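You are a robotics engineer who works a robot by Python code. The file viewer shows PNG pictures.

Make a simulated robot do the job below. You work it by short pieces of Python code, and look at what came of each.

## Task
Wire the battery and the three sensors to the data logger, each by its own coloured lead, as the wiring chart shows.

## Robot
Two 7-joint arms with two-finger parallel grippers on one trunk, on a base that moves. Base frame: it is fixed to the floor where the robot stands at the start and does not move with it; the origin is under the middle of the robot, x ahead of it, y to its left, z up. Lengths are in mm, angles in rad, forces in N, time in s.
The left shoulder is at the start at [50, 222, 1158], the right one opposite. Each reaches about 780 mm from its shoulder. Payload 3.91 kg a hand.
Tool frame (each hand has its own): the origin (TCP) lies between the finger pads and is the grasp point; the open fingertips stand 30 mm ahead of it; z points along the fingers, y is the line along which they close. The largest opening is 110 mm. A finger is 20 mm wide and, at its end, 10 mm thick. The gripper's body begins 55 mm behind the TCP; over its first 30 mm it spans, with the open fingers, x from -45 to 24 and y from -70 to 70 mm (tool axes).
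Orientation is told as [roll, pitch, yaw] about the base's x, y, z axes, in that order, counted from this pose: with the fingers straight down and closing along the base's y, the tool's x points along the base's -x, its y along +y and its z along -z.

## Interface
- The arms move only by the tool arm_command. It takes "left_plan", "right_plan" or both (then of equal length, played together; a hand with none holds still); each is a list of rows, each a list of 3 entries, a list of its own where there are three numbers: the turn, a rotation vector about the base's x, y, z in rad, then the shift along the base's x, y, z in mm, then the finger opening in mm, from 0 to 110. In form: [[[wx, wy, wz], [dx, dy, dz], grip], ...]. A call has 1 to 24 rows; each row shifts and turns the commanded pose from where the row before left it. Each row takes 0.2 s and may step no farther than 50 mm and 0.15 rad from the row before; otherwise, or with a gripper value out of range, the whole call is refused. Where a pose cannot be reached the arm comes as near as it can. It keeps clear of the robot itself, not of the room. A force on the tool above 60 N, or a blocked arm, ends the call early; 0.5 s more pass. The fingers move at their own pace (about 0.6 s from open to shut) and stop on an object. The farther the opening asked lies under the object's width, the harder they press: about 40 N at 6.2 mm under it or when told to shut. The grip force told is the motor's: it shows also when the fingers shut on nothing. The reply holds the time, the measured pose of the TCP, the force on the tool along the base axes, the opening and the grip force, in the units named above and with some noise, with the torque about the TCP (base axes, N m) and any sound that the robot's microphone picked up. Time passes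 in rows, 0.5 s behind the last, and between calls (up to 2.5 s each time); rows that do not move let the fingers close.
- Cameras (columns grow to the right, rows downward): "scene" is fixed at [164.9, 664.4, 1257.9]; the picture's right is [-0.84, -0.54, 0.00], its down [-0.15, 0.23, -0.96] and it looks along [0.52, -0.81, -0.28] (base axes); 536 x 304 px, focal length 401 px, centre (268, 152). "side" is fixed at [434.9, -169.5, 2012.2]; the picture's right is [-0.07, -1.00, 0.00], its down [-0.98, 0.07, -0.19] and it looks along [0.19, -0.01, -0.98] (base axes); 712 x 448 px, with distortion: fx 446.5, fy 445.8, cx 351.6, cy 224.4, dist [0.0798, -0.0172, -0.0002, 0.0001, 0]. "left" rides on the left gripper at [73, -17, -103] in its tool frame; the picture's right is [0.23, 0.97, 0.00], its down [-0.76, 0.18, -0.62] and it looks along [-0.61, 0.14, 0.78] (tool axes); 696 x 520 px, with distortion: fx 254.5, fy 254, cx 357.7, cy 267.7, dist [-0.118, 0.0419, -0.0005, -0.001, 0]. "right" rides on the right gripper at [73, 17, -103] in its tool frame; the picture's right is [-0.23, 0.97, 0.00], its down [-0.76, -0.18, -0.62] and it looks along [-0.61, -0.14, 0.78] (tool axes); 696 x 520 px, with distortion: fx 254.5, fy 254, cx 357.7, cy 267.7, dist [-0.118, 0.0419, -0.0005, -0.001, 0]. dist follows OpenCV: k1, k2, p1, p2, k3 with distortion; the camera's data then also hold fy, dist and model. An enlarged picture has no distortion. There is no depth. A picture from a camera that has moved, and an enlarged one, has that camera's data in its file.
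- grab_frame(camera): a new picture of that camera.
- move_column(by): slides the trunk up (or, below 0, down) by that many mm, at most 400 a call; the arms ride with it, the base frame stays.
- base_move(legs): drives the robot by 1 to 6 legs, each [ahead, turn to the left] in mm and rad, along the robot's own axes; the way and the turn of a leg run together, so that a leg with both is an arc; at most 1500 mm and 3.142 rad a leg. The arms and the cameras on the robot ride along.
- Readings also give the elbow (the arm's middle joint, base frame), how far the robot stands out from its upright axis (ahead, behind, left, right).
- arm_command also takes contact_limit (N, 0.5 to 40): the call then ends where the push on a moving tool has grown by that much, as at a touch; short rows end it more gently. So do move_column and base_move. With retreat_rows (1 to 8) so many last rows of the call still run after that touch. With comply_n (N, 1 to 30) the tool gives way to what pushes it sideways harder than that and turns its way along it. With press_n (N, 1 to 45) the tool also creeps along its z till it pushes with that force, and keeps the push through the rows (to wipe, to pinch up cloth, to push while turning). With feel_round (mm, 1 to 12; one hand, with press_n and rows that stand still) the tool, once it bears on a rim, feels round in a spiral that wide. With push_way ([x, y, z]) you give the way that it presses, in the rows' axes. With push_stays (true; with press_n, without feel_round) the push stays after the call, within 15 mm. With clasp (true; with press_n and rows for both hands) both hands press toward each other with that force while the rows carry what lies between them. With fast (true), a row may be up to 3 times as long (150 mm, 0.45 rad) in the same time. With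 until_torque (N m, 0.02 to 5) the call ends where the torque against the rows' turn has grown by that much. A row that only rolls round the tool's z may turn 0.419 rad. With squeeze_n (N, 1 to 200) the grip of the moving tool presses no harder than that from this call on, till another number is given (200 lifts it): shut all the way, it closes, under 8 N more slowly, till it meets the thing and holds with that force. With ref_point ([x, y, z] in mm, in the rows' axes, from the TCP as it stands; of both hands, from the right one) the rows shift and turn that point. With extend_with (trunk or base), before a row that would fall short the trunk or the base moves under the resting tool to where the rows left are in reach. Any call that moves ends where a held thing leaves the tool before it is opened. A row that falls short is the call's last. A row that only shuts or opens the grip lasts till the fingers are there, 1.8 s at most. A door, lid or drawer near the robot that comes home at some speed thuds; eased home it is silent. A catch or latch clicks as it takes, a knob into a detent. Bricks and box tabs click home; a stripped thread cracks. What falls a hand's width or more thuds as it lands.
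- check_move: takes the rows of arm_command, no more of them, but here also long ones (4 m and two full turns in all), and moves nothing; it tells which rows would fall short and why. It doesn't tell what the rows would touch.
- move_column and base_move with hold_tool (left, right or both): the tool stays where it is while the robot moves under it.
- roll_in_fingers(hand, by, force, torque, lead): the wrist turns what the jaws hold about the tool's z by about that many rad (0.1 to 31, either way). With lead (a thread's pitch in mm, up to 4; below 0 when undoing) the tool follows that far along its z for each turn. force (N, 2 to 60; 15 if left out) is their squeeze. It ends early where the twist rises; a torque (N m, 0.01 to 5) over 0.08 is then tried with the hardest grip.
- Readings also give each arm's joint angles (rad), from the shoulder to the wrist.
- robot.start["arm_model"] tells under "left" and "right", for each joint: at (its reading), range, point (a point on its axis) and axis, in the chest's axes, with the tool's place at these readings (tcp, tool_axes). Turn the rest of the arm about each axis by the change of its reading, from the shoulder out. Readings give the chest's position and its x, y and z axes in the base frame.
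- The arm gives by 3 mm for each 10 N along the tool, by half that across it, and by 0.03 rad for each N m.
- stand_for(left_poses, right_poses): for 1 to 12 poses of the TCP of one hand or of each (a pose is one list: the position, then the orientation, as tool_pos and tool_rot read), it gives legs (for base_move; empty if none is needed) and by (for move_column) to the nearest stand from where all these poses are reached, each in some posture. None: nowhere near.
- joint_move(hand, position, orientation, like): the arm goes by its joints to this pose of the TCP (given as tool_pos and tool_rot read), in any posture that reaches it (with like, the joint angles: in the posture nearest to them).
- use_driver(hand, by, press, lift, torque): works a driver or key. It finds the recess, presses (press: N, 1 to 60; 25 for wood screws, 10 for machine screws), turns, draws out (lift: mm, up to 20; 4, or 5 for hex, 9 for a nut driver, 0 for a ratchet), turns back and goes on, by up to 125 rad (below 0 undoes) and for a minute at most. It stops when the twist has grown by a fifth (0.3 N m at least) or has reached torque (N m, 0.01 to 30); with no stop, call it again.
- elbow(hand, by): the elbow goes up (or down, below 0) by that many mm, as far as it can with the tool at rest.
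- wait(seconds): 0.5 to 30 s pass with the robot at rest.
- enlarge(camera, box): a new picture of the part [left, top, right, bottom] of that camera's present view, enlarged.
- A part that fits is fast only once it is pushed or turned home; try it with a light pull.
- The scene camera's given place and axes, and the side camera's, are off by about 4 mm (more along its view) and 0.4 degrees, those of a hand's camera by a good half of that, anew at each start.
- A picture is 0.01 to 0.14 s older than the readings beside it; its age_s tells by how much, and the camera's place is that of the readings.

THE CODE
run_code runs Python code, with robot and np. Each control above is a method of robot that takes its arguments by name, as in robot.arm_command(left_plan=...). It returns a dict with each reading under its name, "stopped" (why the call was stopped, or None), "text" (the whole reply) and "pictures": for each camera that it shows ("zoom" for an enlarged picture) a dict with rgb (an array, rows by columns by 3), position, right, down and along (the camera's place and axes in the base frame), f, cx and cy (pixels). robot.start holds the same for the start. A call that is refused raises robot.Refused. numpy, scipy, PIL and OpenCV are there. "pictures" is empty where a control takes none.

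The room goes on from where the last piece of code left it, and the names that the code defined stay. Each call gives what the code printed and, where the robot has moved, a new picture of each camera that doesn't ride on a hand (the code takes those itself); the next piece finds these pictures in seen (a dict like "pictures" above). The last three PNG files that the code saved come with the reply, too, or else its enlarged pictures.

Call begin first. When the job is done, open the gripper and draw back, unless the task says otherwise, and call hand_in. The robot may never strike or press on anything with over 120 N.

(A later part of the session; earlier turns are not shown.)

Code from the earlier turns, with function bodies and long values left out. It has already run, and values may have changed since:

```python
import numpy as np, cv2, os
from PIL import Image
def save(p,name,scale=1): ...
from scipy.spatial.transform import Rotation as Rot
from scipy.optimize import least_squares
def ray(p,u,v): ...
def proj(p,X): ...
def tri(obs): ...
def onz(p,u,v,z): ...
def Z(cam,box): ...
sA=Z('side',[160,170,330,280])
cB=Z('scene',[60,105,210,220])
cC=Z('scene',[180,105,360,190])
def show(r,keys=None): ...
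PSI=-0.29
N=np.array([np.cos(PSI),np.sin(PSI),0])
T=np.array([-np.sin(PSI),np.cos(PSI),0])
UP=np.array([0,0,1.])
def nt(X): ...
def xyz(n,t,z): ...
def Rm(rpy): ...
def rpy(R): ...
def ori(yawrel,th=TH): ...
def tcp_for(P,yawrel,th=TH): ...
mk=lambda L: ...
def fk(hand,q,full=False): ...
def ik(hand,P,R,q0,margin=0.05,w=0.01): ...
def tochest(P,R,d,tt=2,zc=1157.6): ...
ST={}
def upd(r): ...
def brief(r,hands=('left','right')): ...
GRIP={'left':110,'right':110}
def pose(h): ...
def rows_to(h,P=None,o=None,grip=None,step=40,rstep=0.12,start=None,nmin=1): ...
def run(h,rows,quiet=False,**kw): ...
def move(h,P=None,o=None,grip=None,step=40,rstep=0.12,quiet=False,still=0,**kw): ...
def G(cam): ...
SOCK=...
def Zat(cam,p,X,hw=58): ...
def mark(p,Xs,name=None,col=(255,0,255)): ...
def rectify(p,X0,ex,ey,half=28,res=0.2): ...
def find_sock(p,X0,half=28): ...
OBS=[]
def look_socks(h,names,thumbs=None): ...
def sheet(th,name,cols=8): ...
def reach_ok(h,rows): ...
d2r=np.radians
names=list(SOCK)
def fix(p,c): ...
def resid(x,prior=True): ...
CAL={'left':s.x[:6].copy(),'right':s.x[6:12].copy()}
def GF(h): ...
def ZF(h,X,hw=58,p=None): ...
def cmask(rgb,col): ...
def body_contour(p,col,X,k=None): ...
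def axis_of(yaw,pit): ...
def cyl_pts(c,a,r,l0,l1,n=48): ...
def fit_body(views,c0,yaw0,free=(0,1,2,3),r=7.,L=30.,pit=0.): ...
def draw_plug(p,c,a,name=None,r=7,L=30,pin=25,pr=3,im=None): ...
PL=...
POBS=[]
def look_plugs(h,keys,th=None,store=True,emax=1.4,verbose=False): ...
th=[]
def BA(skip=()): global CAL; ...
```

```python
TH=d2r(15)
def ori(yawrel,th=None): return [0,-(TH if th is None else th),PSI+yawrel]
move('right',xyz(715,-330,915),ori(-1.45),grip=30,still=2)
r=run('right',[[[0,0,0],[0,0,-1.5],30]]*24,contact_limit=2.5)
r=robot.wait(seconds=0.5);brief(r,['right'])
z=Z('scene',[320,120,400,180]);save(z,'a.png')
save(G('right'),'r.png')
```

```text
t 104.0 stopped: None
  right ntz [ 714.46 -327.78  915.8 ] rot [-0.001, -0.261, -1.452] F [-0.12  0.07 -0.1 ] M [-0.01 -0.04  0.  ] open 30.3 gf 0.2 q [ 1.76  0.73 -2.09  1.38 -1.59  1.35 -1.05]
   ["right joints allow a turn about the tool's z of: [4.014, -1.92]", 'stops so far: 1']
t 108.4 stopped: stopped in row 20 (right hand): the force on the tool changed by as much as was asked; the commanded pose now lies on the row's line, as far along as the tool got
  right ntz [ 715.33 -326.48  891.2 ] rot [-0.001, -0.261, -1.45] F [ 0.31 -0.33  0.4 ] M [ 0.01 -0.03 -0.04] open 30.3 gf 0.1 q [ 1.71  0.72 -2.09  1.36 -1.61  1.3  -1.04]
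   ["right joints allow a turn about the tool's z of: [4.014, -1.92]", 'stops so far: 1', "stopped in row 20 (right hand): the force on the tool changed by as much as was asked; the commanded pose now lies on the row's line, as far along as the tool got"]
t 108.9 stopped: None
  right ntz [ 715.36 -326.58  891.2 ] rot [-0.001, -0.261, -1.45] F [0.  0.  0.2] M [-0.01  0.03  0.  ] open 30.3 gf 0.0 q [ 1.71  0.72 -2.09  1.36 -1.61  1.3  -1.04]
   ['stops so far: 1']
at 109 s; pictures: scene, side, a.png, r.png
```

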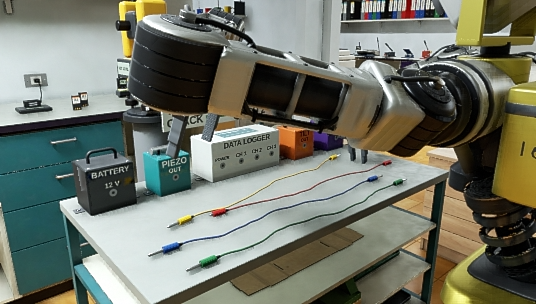

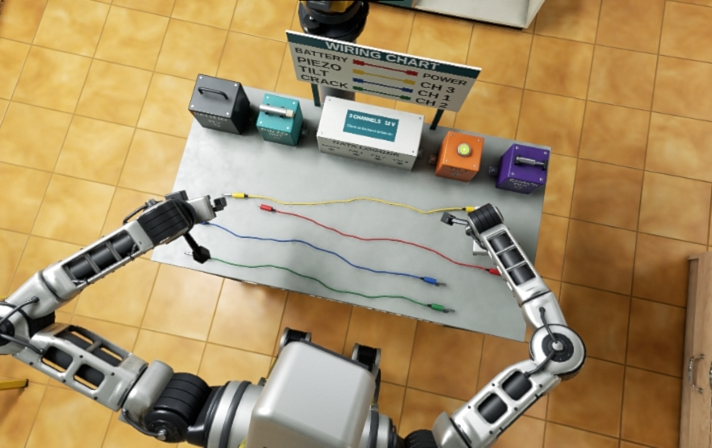

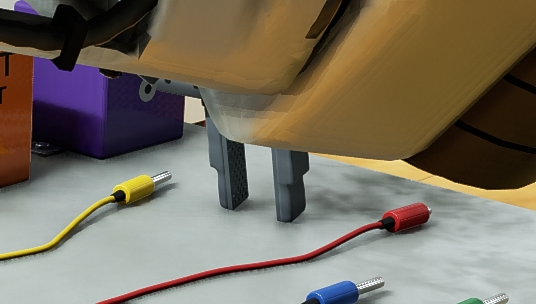

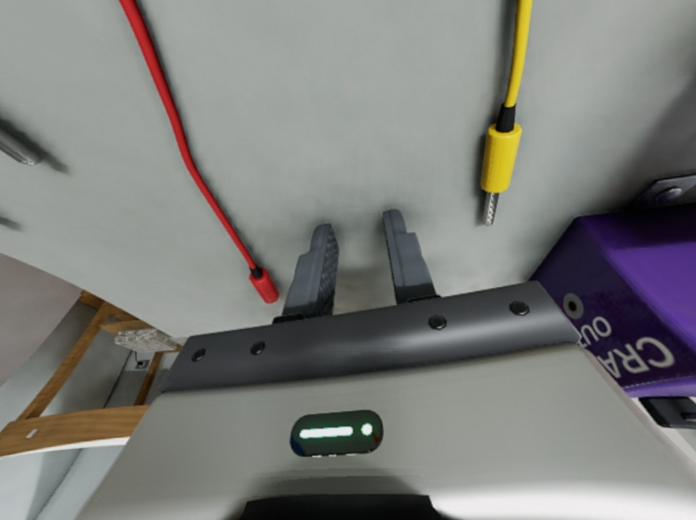

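```python
b=GF('right');P,R=pose('right')
def tool_on(p,u,v,ax,val,P,R):
    o,d=ray(p,u,v);o=R.T@(o-P);d=R.T@d;return o+d*(val-o[ax])/d[ax]
for u,v in [(538,281),(190,335),(580,343),(162,390)]: print(tool_on(b,u,v,2,-55,P,R),tool_on(b,u,v,0,24,P,R))
def on_n(p,u,v,n):
    o,d=ray(p,u,v);return o+d*(n-o@N)/(d@N)
# box faces from the scene zoom, relative to their sockets
for nm,p,s_uv,pts in [('tilt',cC,(371,146),[(340,104),(398,92),(340,190),(396,175)]),('crack',cC,(465,122),[(440,83),(490,73),(440,163)]),('ch3',cC,(273,169),[(296,101),(296,205),(96,140)]),('bat',cB,(210,232),[(137,172),(263,151),(153,293)]),('piezo',cB,(375,191),[(329,147),(412,130)])]:
    s0=on_n(p,*s_uv,846)
    print(nm,[nt(on_n(p,u,v,846)-s0+SOCK[nm])[1:].round(0) for u,v in pts])
move('right',xyz(715,-327,960),grip=30)
```

```text
[ 22.9   54.47 -55.  ] [ 24.    53.69 -56.01]
[ 23.65 -52.72 -55.  ] [ 24.   -52.26 -55.32]
[-12.77  77.01 -55.  ] [ 24.    52.2  -75.27]
[ -9.43 -93.67 -55.  ] [ 24.   -50.4  -74.14]
tilt [array([-178.,  956.]), array([-268.,  956.]), array([-181.,  861.]), array([-269.,  860.])]
crack [array([-340.,  956.]), array([-430.,  955.]), array([-346.,  859.])]
ch3 [array([-114.,  968.]), array([-115.,  856.]), array([128., 969.])]
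bat [array([456., 968.]), array([350., 964.]), array([456., 860.])]
piezo [array([286., 954.]), array([200., 954.])]
t 109.8 stopped: None
  right ntz [ 715.   -327.83  961.2 ] rot [0.001, -0.261, -1.45] F [ 0.12 -0.07 -0.5 ] M [-0.02 -0.03  0.04] open 30.3 gf 0.0 q [ 1.84  0.76 -2.05  1.41 -1.56  1.45 -1.07]
   ["right joints allow a turn about the tool's z of: [4.014, -1.92]", 'stops so far: 1']
at 110 s; pictures: scene, side
```

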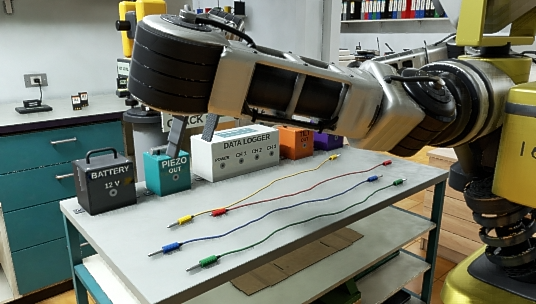

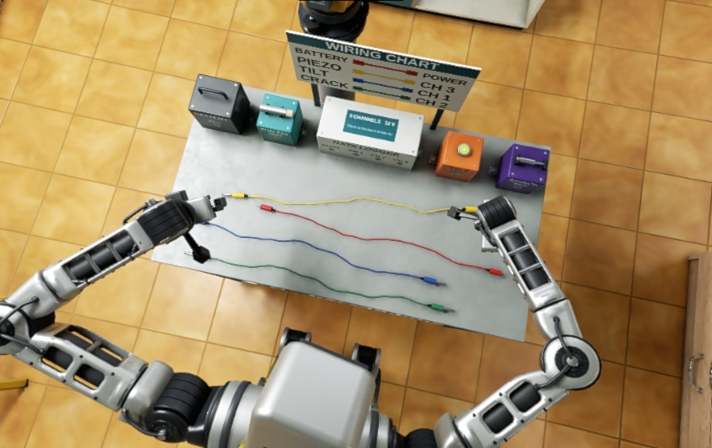

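```python
ZT=892.0; ZP=865.9
def still(h,n=2,**kw): return run(h,[[[0,0,0],[0,0,0],GRIP[h]]]*n,quiet=True,**kw)
def goto(h,P,o,grip=None,tol=0.6,it=3,step=40,rstep=0.12,verbose=True,**kw):
    r=move(h,P,o,grip,step=step,rstep=rstep,quiet=True,still=1,**kw)
    for i in range(it):
        if r['stopped']: break
        p,R=pose(h);Rt=Rm(o) if np.ndim(o)==1 else o
        if np.linalg.norm(p-P)<tol and np.linalg.norm(Rot.from_matrix(Rt@R.T).as_rotvec())<0.005: break
        r=move(h,P,o,quiet=True,still=1,**kw)
    if verbose: brief(r,[h]);print('   err',nt(pose(h)[0]-P))
    return r
def grasp_tcp(c,yaw,back=1.5,th=None):
    th=TH if th is None else th
    a=axis_of(yaw,0);dz=ZT-ZP
    P=c-a*(back+dz*np.tan(th));P[2]=ZT
    return P
def measure(h,k,name='a.png'):
    X,yw=PL[k];p=GF(h);dist=(X-p['position'])@p['along']
    z=ZF(h,X+axis_of(yw,0)*8,max(58,45*p['f']/dist),p)
    X=X.copy();X[2]=ZP
    hc=body_contour(z,k[0],X);x,e=fit_body([(z,hc)],X,yw,free=(0,1,3),r=6.8,L=29)
    draw_plug(z,x[:3],axis_of(x[3],0),name,r=6.8,L=29,pin=8 if k[0]=='r' else 27)
    print(k,nt(x[:3]),'yaw',round(x[3],3),'rms',round(e,2),'shift',nt(x[:3]-X))
    return x[:3],x[3],e
PL['yR'][1]=-1.41
Pg=grasp_tcp(*PL['yR'])
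goto('right',Pg+UP*70,ori(-1.41),grip=40)
c,yw,e=measure('right','yR','a.png')
goto('right',Pg+UP*25,ori(-1.41),grip=40)
c,yw,e=measure('right','yR','b.png')
save(G('right'),'r.png')
```

```text
t 113.1 stopped: None
  right ntz [ 785.11 -284.06  960.3 ] rot [-0.001, -0.265, -1.416] F [-0.69 -0.83  0.2 ] M [ 0.06 -0.02 -0.03] open 40.1 gf 0.0 q [ 1.73  0.46 -1.99  0.96 -1.51  1.46 -1.25]
   ["right joints allow a turn about the tool's z of: [4.189, -1.745]", 'stops so far: 1']
   err [ 0.49 -0.81 -1.7 ]
yR [ 787.16 -290.51  865.9 ] yaw -1.413 rms 0.56 shift [1.18 1.12 0.  ]
t 115.8 stopped: None
  right ntz [ 783.37 -281.03  915.  ] rot [-0.003, -0.264, -1.407] F [-0.31  0.33  0.1 ] M [-0.   -0.02  0.03] open 40.1 gf 0.0 q [ 1.65  0.45 -2.    0.96 -1.54  1.38 -1.22]
   ["right joints allow a turn about the tool's z of: [4.189, -1.745]", 'stops so far: 1']
   err [-1.25  2.22 -2.  ]
yR [ 787.49 -291.02  865.9 ] yaw -1.413 rms 0.86 shift [1.51 0.62 0.  ]
at 116 s; pictures: scene, side, a.png, b.png, r.png
```

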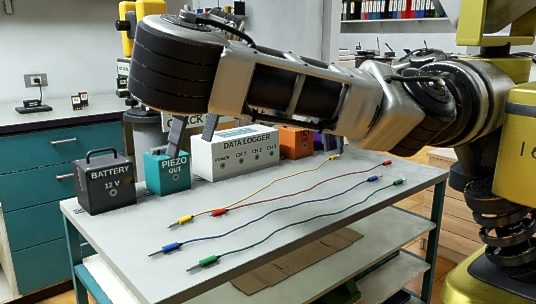

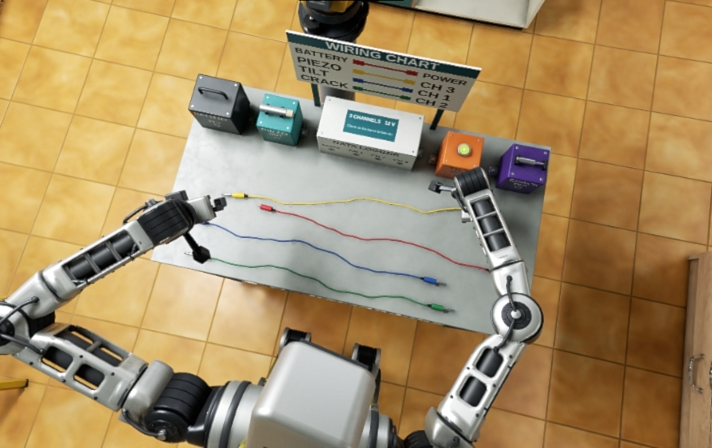

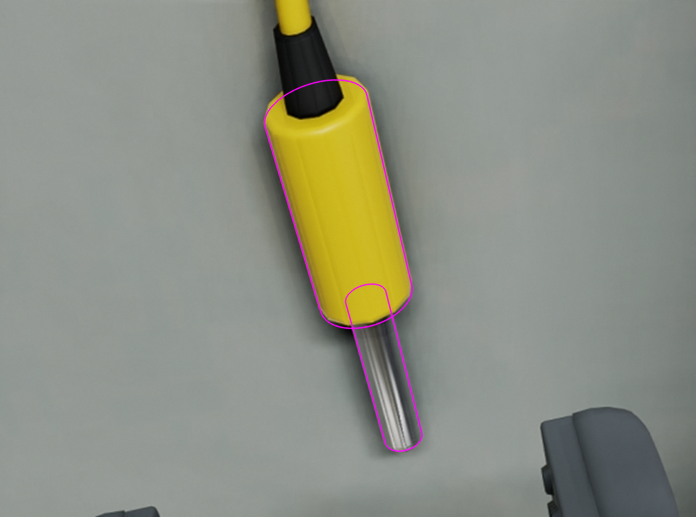

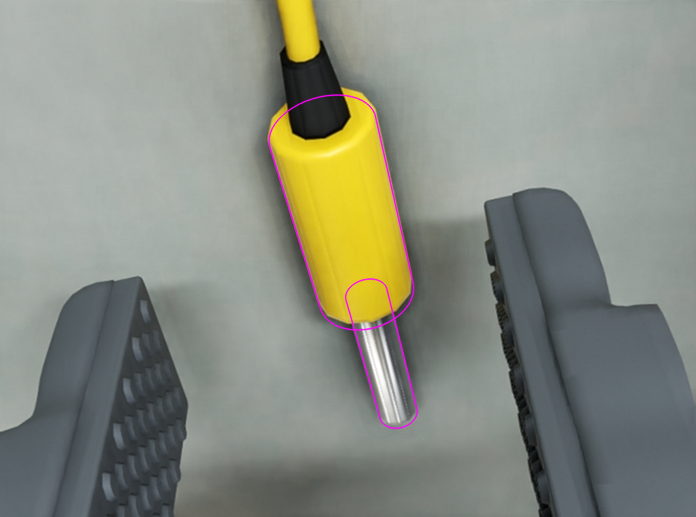

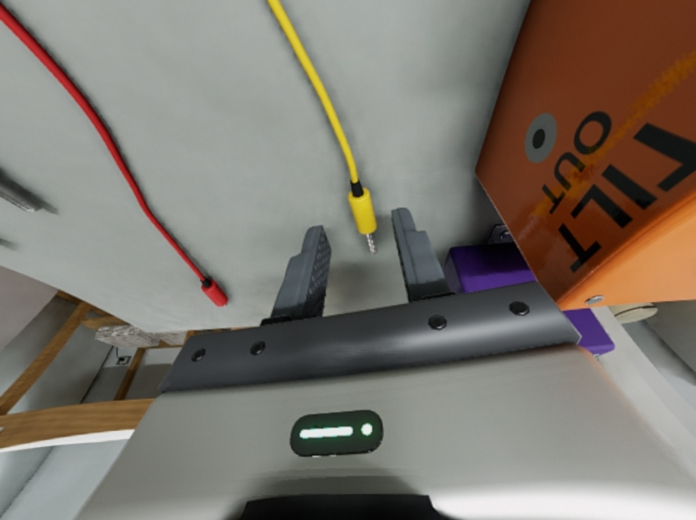

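```python
for i in range(5):
    r=upd(robot.wait(seconds=0.5));print(r['t'],nt(pose('right')[0]-Pg),np.round(np.array(r['right_tool_rot'])-ori(-1.41),4).tolist(),r['chest position'])
for d in [(0,0,2),(0,0,2),(1,0,0),(1,0,0),(0,-1,0),(0,-1,0),(0,0,-1),(0,0,-1)]:
    r=run('right',[[[0,0,0],xyz(*d).tolist(),40]],quiet=True);p1=nt(pose('right')[0]-Pg)
    r=upd(robot.wait(seconds=1));print(d,p1,nt(pose('right')[0]-Pg),r['chest position'])
```

```text
116.3 [-1.16  1.94 23.2 ] [-0.001, -0.0022, 0.001] [181.9, -54.1, 1158.8]
116.8 [-1.13  1.84 23.1 ] [-0.001, -0.0022, 0.001] [181.9, -54.1, 1158.8]
117.3 [-1.16  1.94 23.1 ] [-0.001, -0.0022, 0.001] [181.9, -54.1, 1158.8]
117.8 [-1.16  1.94 23.1 ] [-0.001, -0.0022, 0.001] [181.9, -54.1, 1158.8]
118.4 [-1.16  1.94 23.1 ] [-0.001, -0.0022, 0.001] [181.9, -54.1, 1158.8]
(0, 0, 2) [-1.62  0.34 26.2 ] [-1.61  0.65 26.1 ] [181.9, -54.1, 1158.8]
(0, 0, 2) [-2.03  1.36 27.9 ] [-1.95  1.08 27.8 ] [181.9, -54.1, 1158.8]
(1, 0, 0) [-0.67  0.31 28.1 ] [-0.88  0.66 28.  ] [181.9, -54.1, 1158.8]
(1, 0, 0) [-0.86  0.57 28.  ] [-0.86  0.57 28.  ] [181.9, -54.1, 1158.8]
(0, -1, 0) [-0.62 -0.93 29.  ] [ 0.38  0.62 27.7 ] [181.9, -54.1, 1158.8]
(0, -1, 0) [-0.25 -1.45 27.9 ] [-0.23 -1.54 27.8 ] [181.9, -54.1, 1158.8]
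(0, 0, -1) [ 0.24 -1.72 28.7 ] [ 0.31 -1.59 28.6 ] [181.9, -54.1, 1158.8]
(0, 0, -1) [ 0.48 -1.12 26.5 ] [ 0.45 -1.03 26.4 ] [181.9, -54.1, 1158.8]
at 130 s; pictures: scene, side
```

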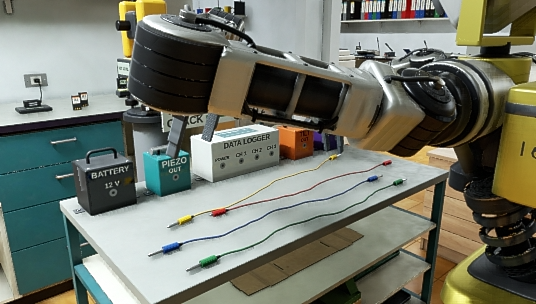

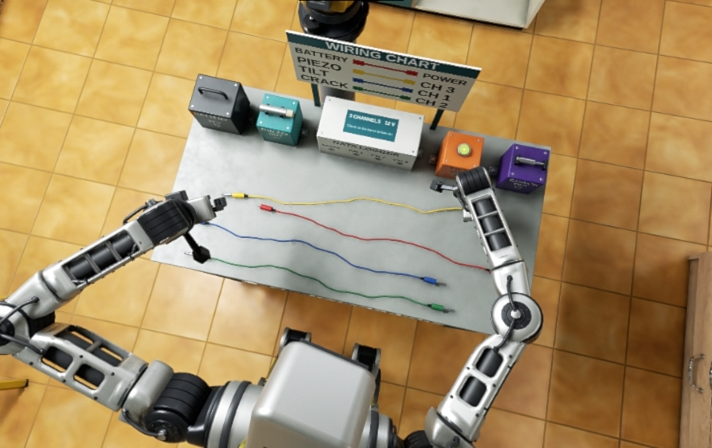

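```python
CMD={h:pose(h) for h in ('left','right')}
def run(h,rows,quiet=False,blend=0.35,**kw):
    r=None
    for i in range(0,len(rows),24):
        part=rows[i:i+24]
        r=robot.arm_command(**{h+'_plan':part},**kw);upd(r)
        GRIP[h]=part[-1][2]
        p,R=CMD[h]
        for w,d,g in part: p=p+np.array(d);R=Rot.from_rotvec(w).as_matrix()@R
        pm,Rmeas=pose(h)
        if r['stopped'] or np.linalg.norm(pm-p)>8 or 'press_n' in kw or 'comply_n' in kw: CMD[h]=(pm,Rmeas)
        else: CMD[h]=(p+blend*(pm-p),Rot.from_rotvec(blend*Rot.from_matrix(Rmeas@R.T).as_rotvec()).as_matrix()@R)
        if r['stopped']: break
    if not quiet or r['stopped']: brief(r,[h])
    return r
def move(h,P=None,o=None,grip=None,step=40,rstep=0.12,quiet=False,still=0,**kw):
    rows=rows_to(h,P,o,grip,step,rstep,start=CMD[h])
    rows+=[[[0,0,0],[0,0,0],rows[-1][2]]]*still
    return run(h,rows,quiet,**kw)
def goto(h,P,o,grip=None,tol=0.9,it=3,step=40,rstep=0.12,verbose=True,**kw):
    r=move(h,P,o,grip,step=step,rstep=rstep,quiet=True,still=2,**kw)
    for i in range(it):
        if r['stopped']: break
        p,R=pose(h);Rt=Rm(o) if np.ndim(o)==1 else o
        if np.linalg.norm(p-P)<tol and np.linalg.norm(Rot.from_matrix(Rt@R.T).as_rotvec())<0.006: break
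        r=move(h,P,o,quiet=True,still=1,**kw)
    if verbose: brief(r,[h]);print('   err',nt(pose(h)[0]-P))
    return r
def brief(r,hands=('left','right')):
    upd(r)
    for h in hands:
        if h+'_tool_pos' in r:
            F=np.array(r[h+'_wrist_force'])
            print(' t',r['t'],h,'ntz',nt(r[h+'_tool_pos']),'rot',np.round(np.array(r[h+'_tool_rot'])-[0,0,PSI],3).tolist(),'F',nt(F),'M',nt(r[h+'_moment']),'open',r[h+'_opening'],'gf',r[h+'_grip_force'])
    known=('t:','left_','right_','trunk travel','robot x','stands out','chest','left joints allow','right joints allow','stops so far')
    ex=[l for l in r['text'].split('\n') if not l.startswith(known)]
    if ex: print('   ',ex)
PL['yR']=[xyz(787,-291,ZP),-1.413]
Pg=grasp_tcp(*PL['yR'])
goto('right',Pg+UP*10,ori(-1.413),grip=32)
r=move('right',Pg,ori(-1.413),step=1.5,contact_limit=3,still=2);print(nt(pose('right')[0]-Pg))
c,yw,e=measure('right','yR','a.png')
```

```text
t 133.0 right ntz [ 786.22 -281.85  902.1 ] rot [-0.001, -0.266, -1.408] F [-1.1   0.19 -0.8 ] M [-0.04 -0.    0.01] open 31.9 gf 0.0
   err [0.56 0.77 0.1 ]
 t 134.9 right ntz [ 785.33 -283.05  891.5 ] rot [-0.001, -0.266, -1.408] F [ 0.39  0.43 -0.8 ] M [0.04 0.02 0.  ] open 31.9 gf 0.0
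[-0.33 -0.44 -0.5 ]
yR [ 788.79 -292.82  865.9 ] yaw -1.417 rms 1.02 shift [ 1.79 -1.82  0.  ]
at 135 s; pictures: scene, side, a.png
```

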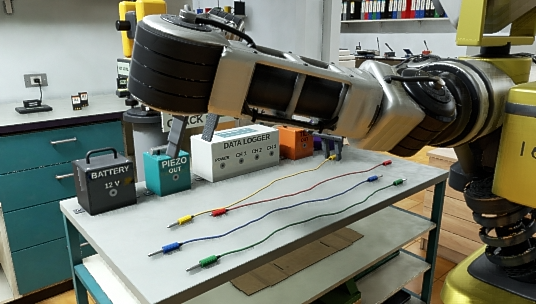

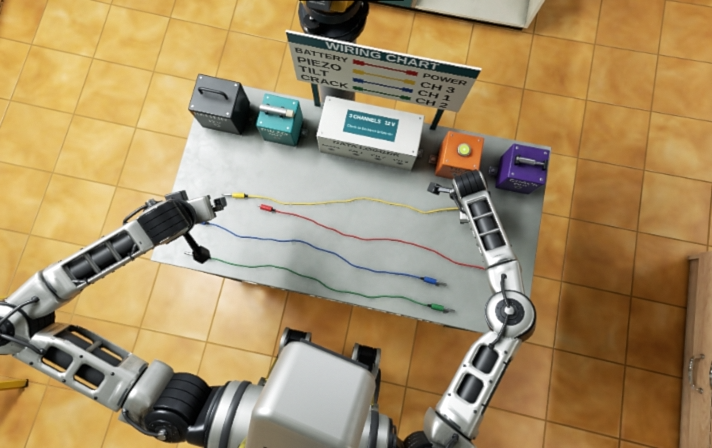

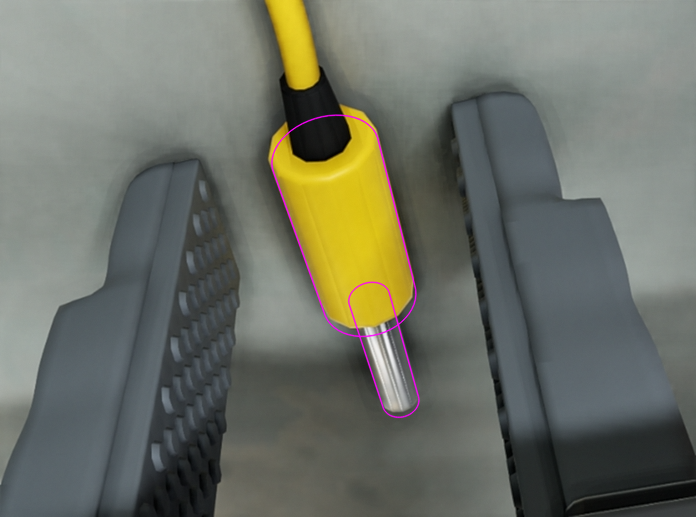

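```python
p=GF('right');P,R=pose('right')
zr=Zat('right',p,P+R@np.array([0,0,30.]),58);z=fix(zr,CAL['right']);
op=ST['right_opening']
im=mark(z,[P+R@np.array([x,y*op/2,30.]) for x in (10,-10) for y in (1,-1)])
Image.fromarray(im).resize((1392,1034),Image.LANCZOS).save('a.png')
```

```text
at 135 s; pictures: a.png
```

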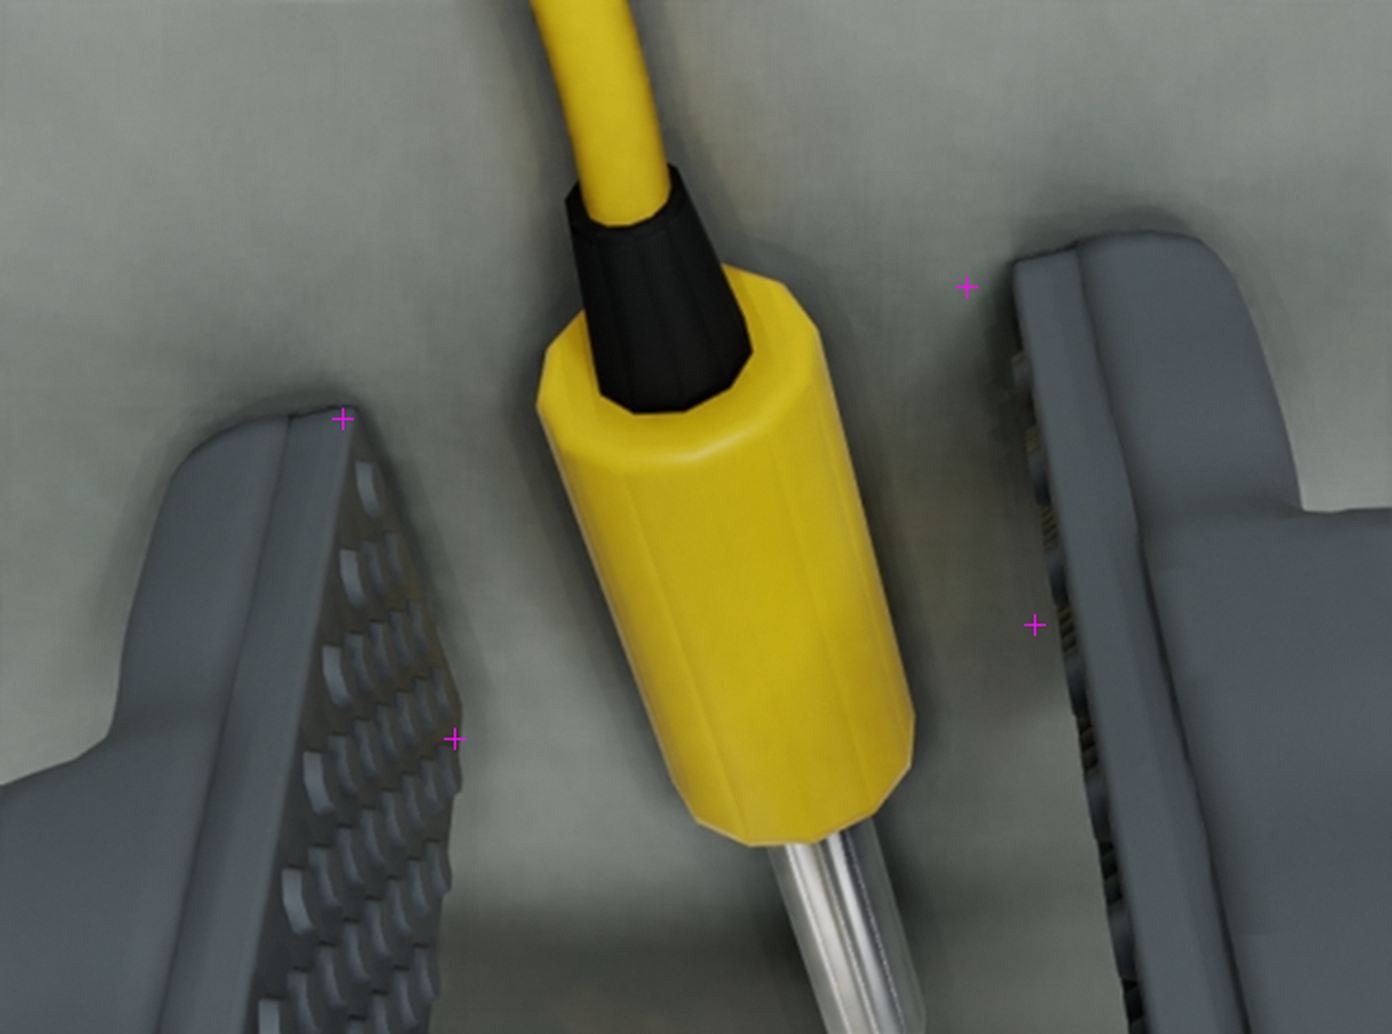

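```python
FOBS=[('right',{k:v for k,v in zr.items() if k!='rgb'},P,R,op,(357/2,408/2),(1015/2,263/2))]
r=run('right',[[[0,0,0],[0,0,0],0]]*3)
Pgrasp,Rgrasp=pose('right')
r=move('right',CMD['right'][0]+UP*40,step=10,still=2)
p=GF('right');P,R=pose('right')
z=ZF('right',P+R@np.array([-10,0,30.]),58,p);save(z,'a.png');save(p,'r.png')
z=Z('scene',[305,125,365,170]);save(z,'b.png')
```

```text
t 135.9 right ntz [ 786.41 -282.83  892.3 ] rot [-0.001, -0.266, -1.417] F [-0.03  0.1  -0.3 ] M [ 0.03 -0.03  0.  ] open 12.2 gf 40.8
 t 137.4 right ntz [ 785.99 -283.17  932.1 ] rot [-0.006, -0.257, -1.418] F [ 0.16  1.2  -0.1 ] M [-0.    0.01  0.05] open 12.2 gf 39.7
at 137 s; pictures: scene, side, a.png, r.png, b.png
```

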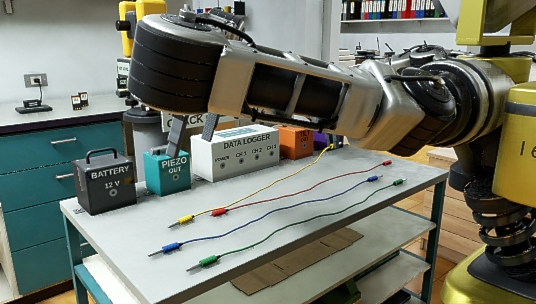

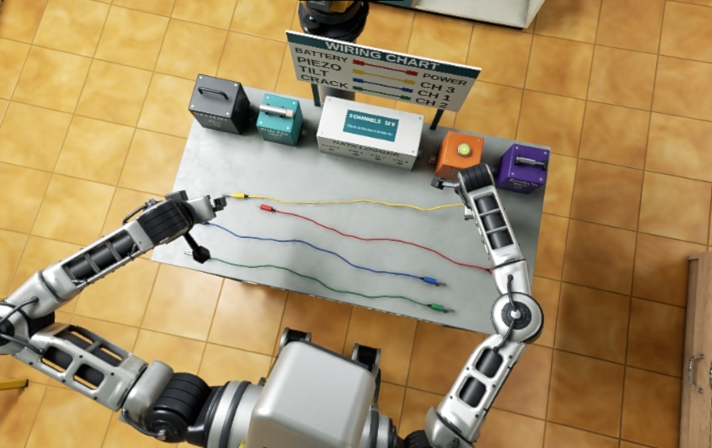

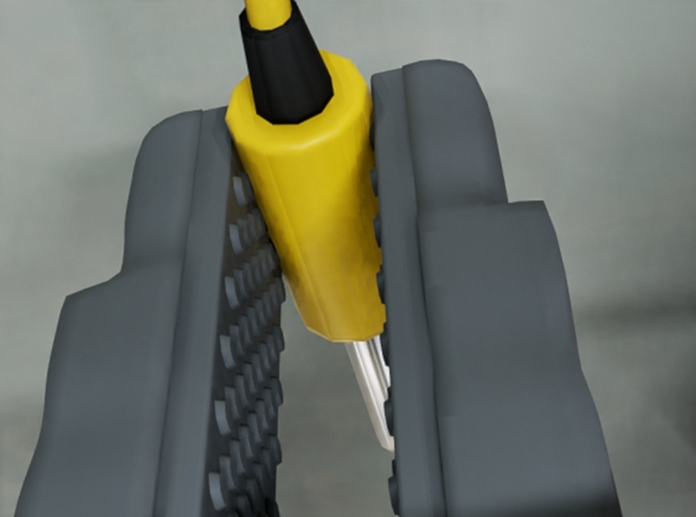

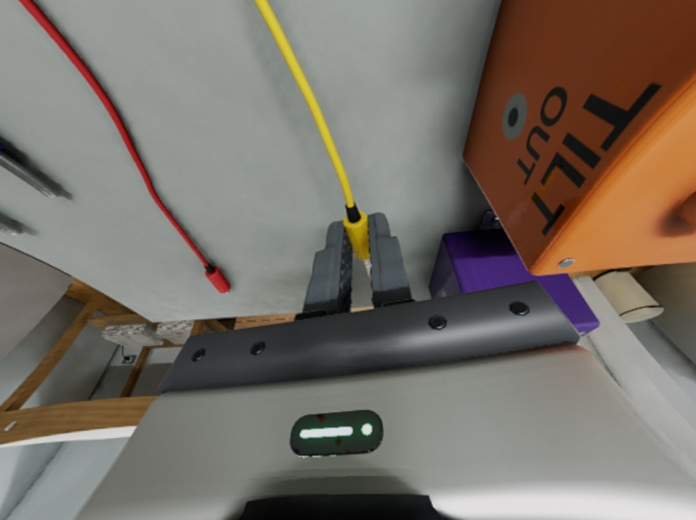

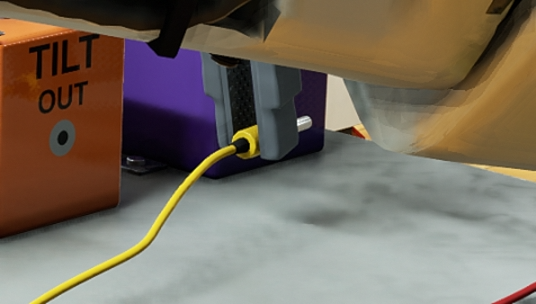

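```python
PIN={'y':26.5,'b':26.5,'g':26.5,'r':8.0}
def inhand(c,yaw,P,R):
    ct=R.T@(c-P);at=R.T@axis_of(yaw,0);ct[1]=0;at[1]=0;at/=np.linalg.norm(at);return ct,at
HOLD={'right':inhand(xyz(787.5,-291.5,865.9),-1.417,Pgrasp,Rgrasp)};print(HOLD)
def plug_now(h):
    P,R=pose(h);return P+R@HOLD[h][0],R@HOLD[h][1]
def pre_pose(h,sock,col,gap,dt=0,dz=0):
    ct,at=HOLD[h];th=np.arctan2(at[2],-at[0]);o=ori(0,th);R=Rm(o)
    return SOCK[sock]-N*(gap+PIN[col]+14.5)+T*dt+UP*dz-R@ct,o
Pp,o=pre_pose('right','ch3','y',15);print(nt(Pp),o)
move('right',xyz(765,-230,940),ori(-1.0),step=20,rstep=0.08,quiet=True)
move('right',xyz(770,-110,935),o,step=20,rstep=0.1,quiet=True)
goto('right',Pp,o,step=15)
p=GF('right');c,a=plug_now('right')
z=ZF('right',c+a*25,58,p);im=draw_plug(z,c,a,r=6.8,L=29,pin=26.5);z2=dict(z);z2['rgb']=im;mark(z2,[SOCK['ch3']],'a.png');save(p,'r.png')
z=Z('scene',[240,135,300,180]);save(z,'b.png')
```

```text
{'right': (array([-1.48,  0.  , 27.77]), array([-0.96,  0.  ,  0.26]))}
[793.18 -83.   928.12] [0, np.float64(-0.2659998731855204), -0.29]
 t 142.6 right ntz [792.32 -83.   927.9 ] rot [-0.001, -0.263, -0.002] F [-0.17  0.57 -0.2 ] M [-0.01  0.01 -0.02] open 12.3 gf 40.0
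   err [-0.86  0.   -0.22]
at 143 s; pictures: scene, side, a.png, r.png, b.png
```

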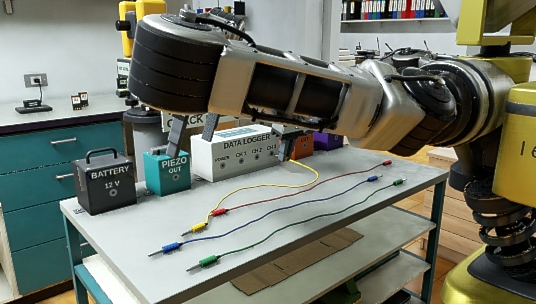

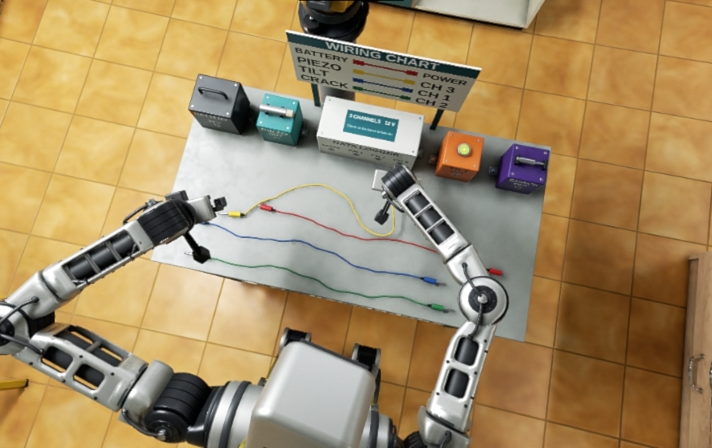

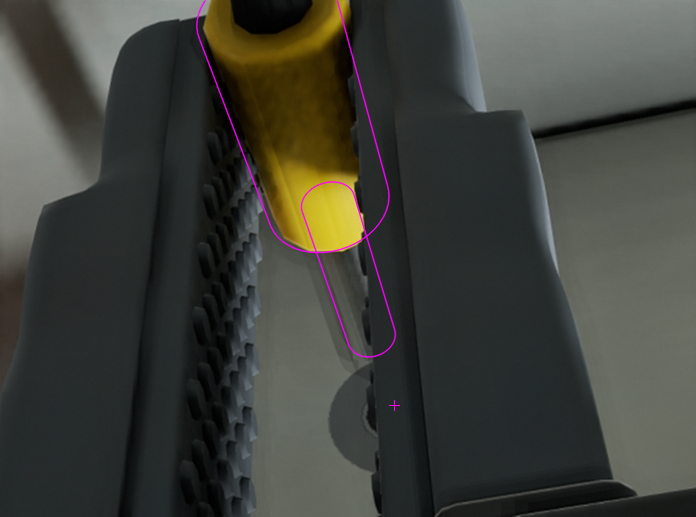

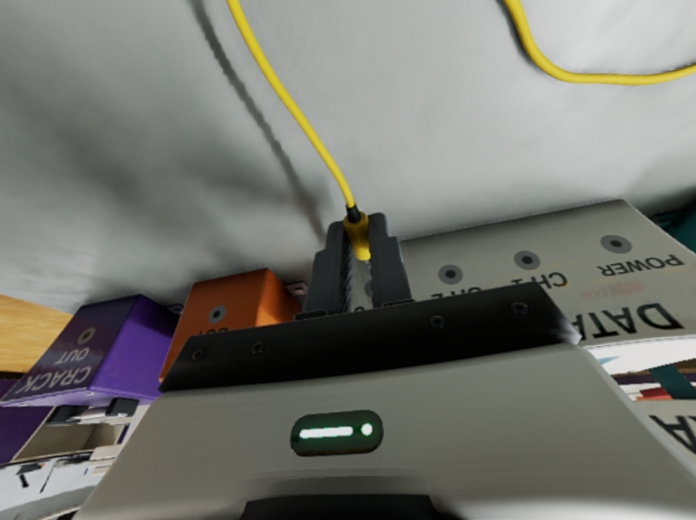

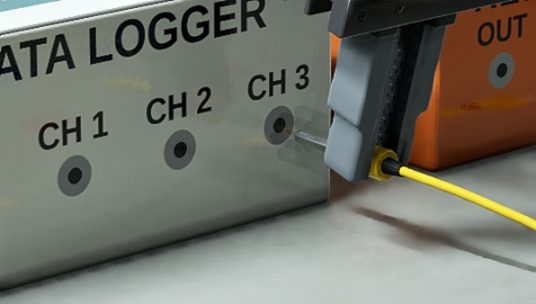

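```python
def local_sock(h,sock,name=None,half=20):
    p=GF(h);zr=Zat(h,p,SOCK[sock],58);z=fix(zr,CAL[h])
    uv,sc,dia,im=find_sock(z,SOCK[sock],half)
    X=on_n(z,*uv,SOCK[sock]@N)
    print(sock,'seen at',nt(X),'vs map',nt(X-SOCK[sock]),'score',round(float(sc),2),'dia',round(dia,2))
    if name:
        c,a=plug_now(h);z2=dict(z);z2['rgb']=draw_plug(z,c,a,r=6.8,L=29,pin=PIN[HCOL[h]]);mark(z2,[X],name)
    return X,sc,(h,sock,{k:v for k,v in zr.items() if k!='rgb'},uv)
HCOL={'right':'y'}
zs=Z('scene',[240,135,300,180]);c,a=plug_now('right')
uv,sc,dia,im=find_sock(zs,on_n(zs,279,125,846));Ss=on_n(zs,*uv,846);print(uv,sc,dia)
im=draw_plug(zs,c-SOCK['ch3']+Ss,a,r=6.8,L=29,pin=26.5);Image.fromarray(im).resize((1072,608),Image.LANCZOS).save('b.png')
goto('right',Pp+T*11,o,step=10)
X,sc,ob=local_sock('right','ch3','a.png')
for k in ('ch2','ch1','power','tilt'): local_sock('right',k)
```

```text
[279.   124.84] 0.77677524 6.9563503
 t 143.6 right ntz [793.66 -71.75 927.7 ] rot [-0.001, -0.263, -0.002] F [0.08 0.44 0.6 ] M [-0.01  0.01  0.03] open 12.2 gf 39.5
   err [ 0.47  0.26 -0.42]
ch3 seen at [857.91 -83.07 903.22] vs map [ 0.   -0.07  1.5 ] score 0.72 dia 7.28
ch2 seen at [858.12 -25.23 902.97] vs map [-0.   -0.22  1.37] score 0.95 dia 7.34
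ch1 seen at [858.07  32.65 902.84] vs map [-0.   -0.55  1.44] score 0.92 dia 7.34
power seen at [857.79  97.27 902.92] vs map [ 0.   -0.93  1.48] score 0.78 dia 6.43
tilt seen at [ 859.41 -227.93  902.63] vs map [ 0.   -0.66  0.94] score 0.94 dia 7.32
at 144 s; pictures: scene, side, b.png, a.png
```

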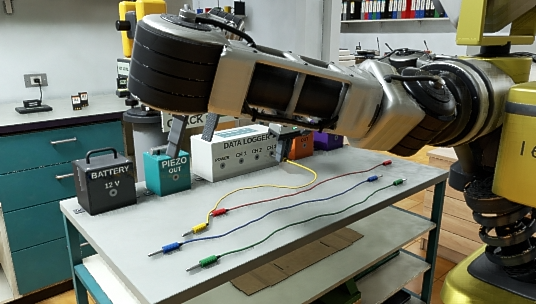

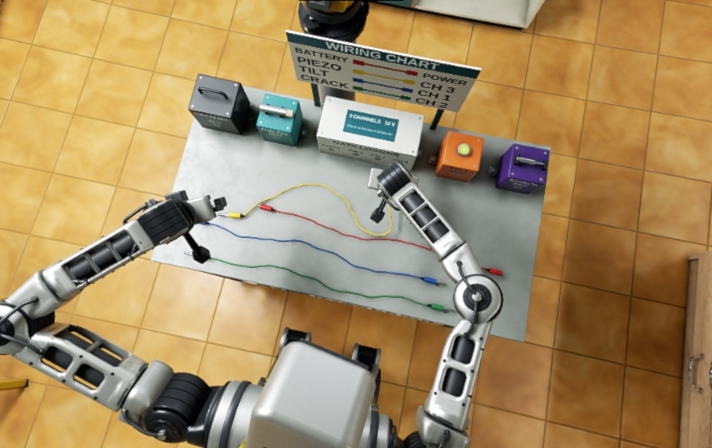

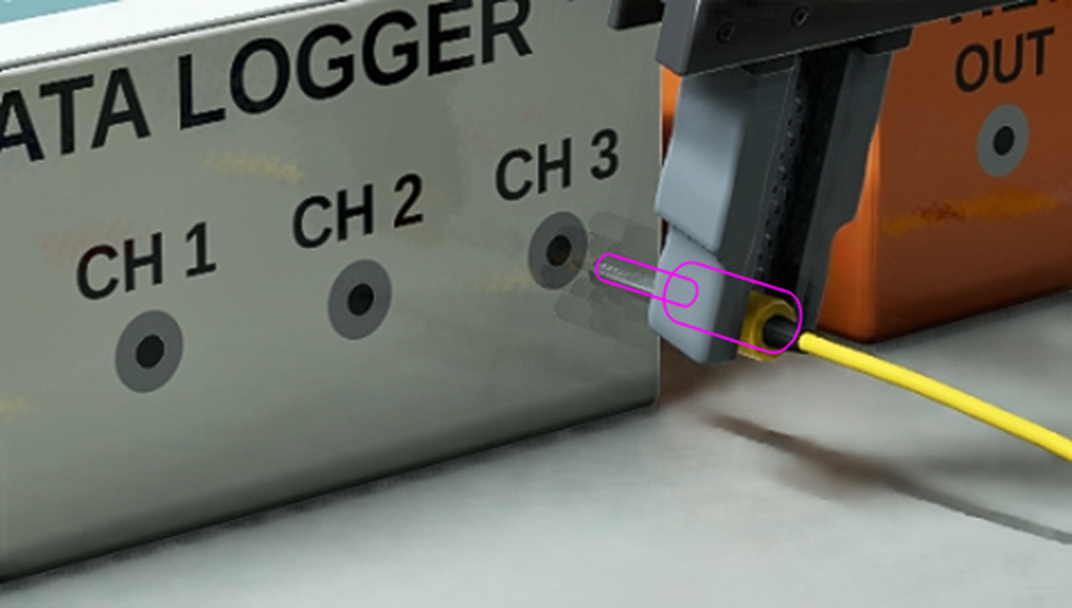

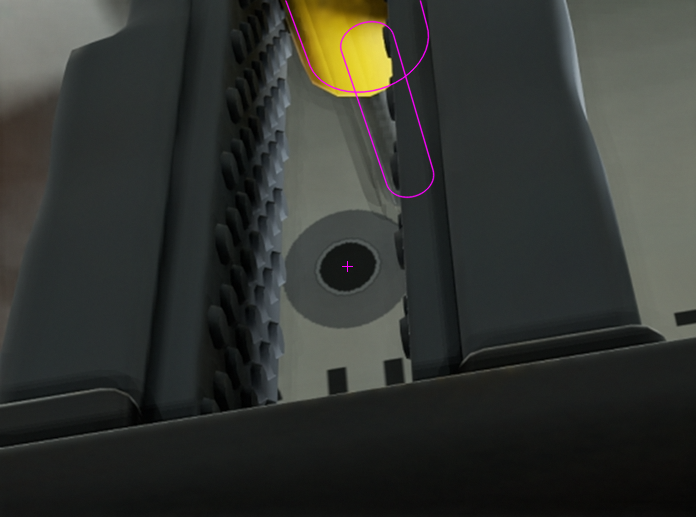

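```python
def mount(h,p,P,R):
    Rc=np.stack([p['right'],p['down'],p['along']],1)
    return R.T@(p['position']-P),R.T@Rc
for h in ('right','left'):
    m0=mount(h,robot.start['pictures'][h],np.array(robot.start[h+'_tool_pos']),Rm(robot.start[h+'_tool_rot']));print(h,m0[0])
    for i in range(4):
        upd(robot.wait(seconds=0.5));p=G(h);m=mount(h,p,*pose(h));print(m[0],Rot.from_matrix(m[1]@m0[1].T).as_rotvec()*1000,p['position'],pose(h)[0])
print(mount('right',FOBS[0][1],FOBS[0][2],FOBS[0][3])[0])
```

```text
right [  73.8   17.1 -102.3]
[  73.39   16.28 -103.04] [ 1.51 -0.49 -0.43] [ 651.1 -251.9 1008.2] [ 739.9 -295.7  927.8]
[  73.18   16.28 -103.19] [ 1.53  1.39 -0.25] [ 651.1 -252.  1008.2] [ 739.9 -295.8  927.8]
[  73.18   16.28 -103.19] [ 1.53  1.32 -0.23] [ 651.1 -252.  1008.2] [ 739.9 -295.8  927.8]
[  73.18   16.28 -103.19] [ 1.54  1.41 -0.31] [ 651.1 -252.  1008.2] [ 739.9 -295.8  927.8]
left [  72.19  -16.3  -104.14]
[  72.74  -17.68 -104.82] [-0.28  1.27 -1.24] [ 571.6  105.9 1155.5] [ 669.7  145.1 1081.8]
[  72.74  -17.68 -104.82] [-0.28  1.27 -1.22] [ 571.6  105.9 1155.5] [ 669.7  145.1 1081.8]
[  72.74  -17.68 -104.82] [-0.28  1.27 -1.22] [ 571.6  105.9 1155.5] [ 669.7  145.1 1081.8]
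[  72.74  -17.68 -104.82] [-0.28  1.27 -1.22] [ 571.6  105.9 1155.5] [ 669.7  145.1 1081.8]
[  73.28   18.25 -102.8 ]
at 148 s; pictures: scene, side
```

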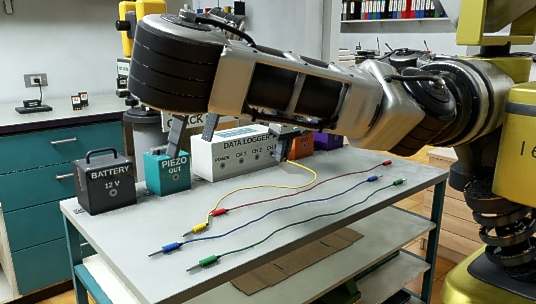

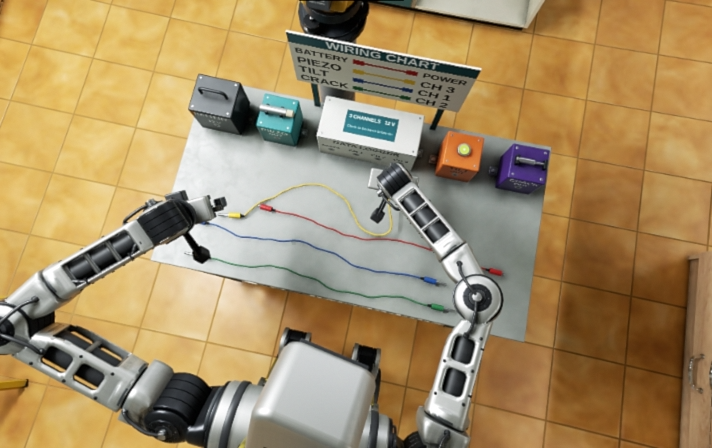

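```python
p=GF('right');u,v=proj(p,SOCK['ch3']);box=[float(u-58),float(v-43),float(u+58),float(v+43)]
zref=fix(Z('right',box),CAL['right']);P0=pose('right')[0];cum=np.zeros(3);cam0=Z('right',box)['position']
uv0=find_sock(zref,SOCK['ch3'],15)[0];X0=on_n(zref,*uv0,858)
for d in [(0,1,0),(0,1,0),(0,0,1),(0,0,1),(0,-1,0),(0,-1,0),(0,0,-1),(0,0,-1),(0,0,0),(0,0,0)]:
    run('right',[[[0,0,0],xyz(*d).tolist(),0],[[0,0,0],[0,0,0],0]],quiet=True,blend=0);cum+=d
    z=Z('right',box);zz=dict(zref);zz['rgb']=z['rgb']
    uv=find_sock(zz,SOCK['ch3'],15)[0]
    print(cum,'read',nt(pose('right')[0]-P0)-cum,'cam',nt(z['position']-cam0)-cum,'true',(-nt(on_n(zref,*uv,858)-X0)-cum)[1:])
```

```text
[0. 1. 0.] read [ 0.27 -0.5  -0.7 ] cam [-1.38  0.47  0.2 ] true [ 0.28 -0.  ]
[0. 2. 0.] read [ 0.1  -1.97 -1.3 ] cam [ 0.26 -0.77 -0.2 ] true [0.11 0.19]
[0. 2. 1.] read [-0.05  0.28  0.3 ] cam [-0.16  0.98 -0.6 ] true [0.2  0.09]
[0. 2. 2.] read [-0.85 -1.94  1.4 ] cam [ 1.27  0.05 -0.6 ] true [0.17 0.93]
[0. 1. 2.] read [-0.18 -0.74 -0.2 ] cam [-0.62  0.38 -0.3 ] true [0.23 0.45]
[0. 0. 2.] read [0.52 0.36 0.6 ] cam [-1.    0.54  0.3 ] true [0.5  1.15]
[0. 0. 1.] read [ 0.08 -0.6   0.2 ] cam [-0.18  0.26  0.3 ] true [0.59 1.03]
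[0. 0. 0.] read [ 0.06 -0.19  0.7 ] cam [ 0.39  0.43 -0.4 ] true [0.54 0.78]
[0. 0. 0.] read [ 0.06 -0.19  0.7 ] cam [ 0.36  0.53 -0.4 ] true [0.57 0.79]
[0. 0. 0.] read [ 0.06 -0.19  0.8 ] cam [ 0.46  0.55 -0.3 ] true [0.58 0.91]
at 153 s; pictures: scene, side, 437_zoom.png, 439_zoom.png, 441_zoom.png
```

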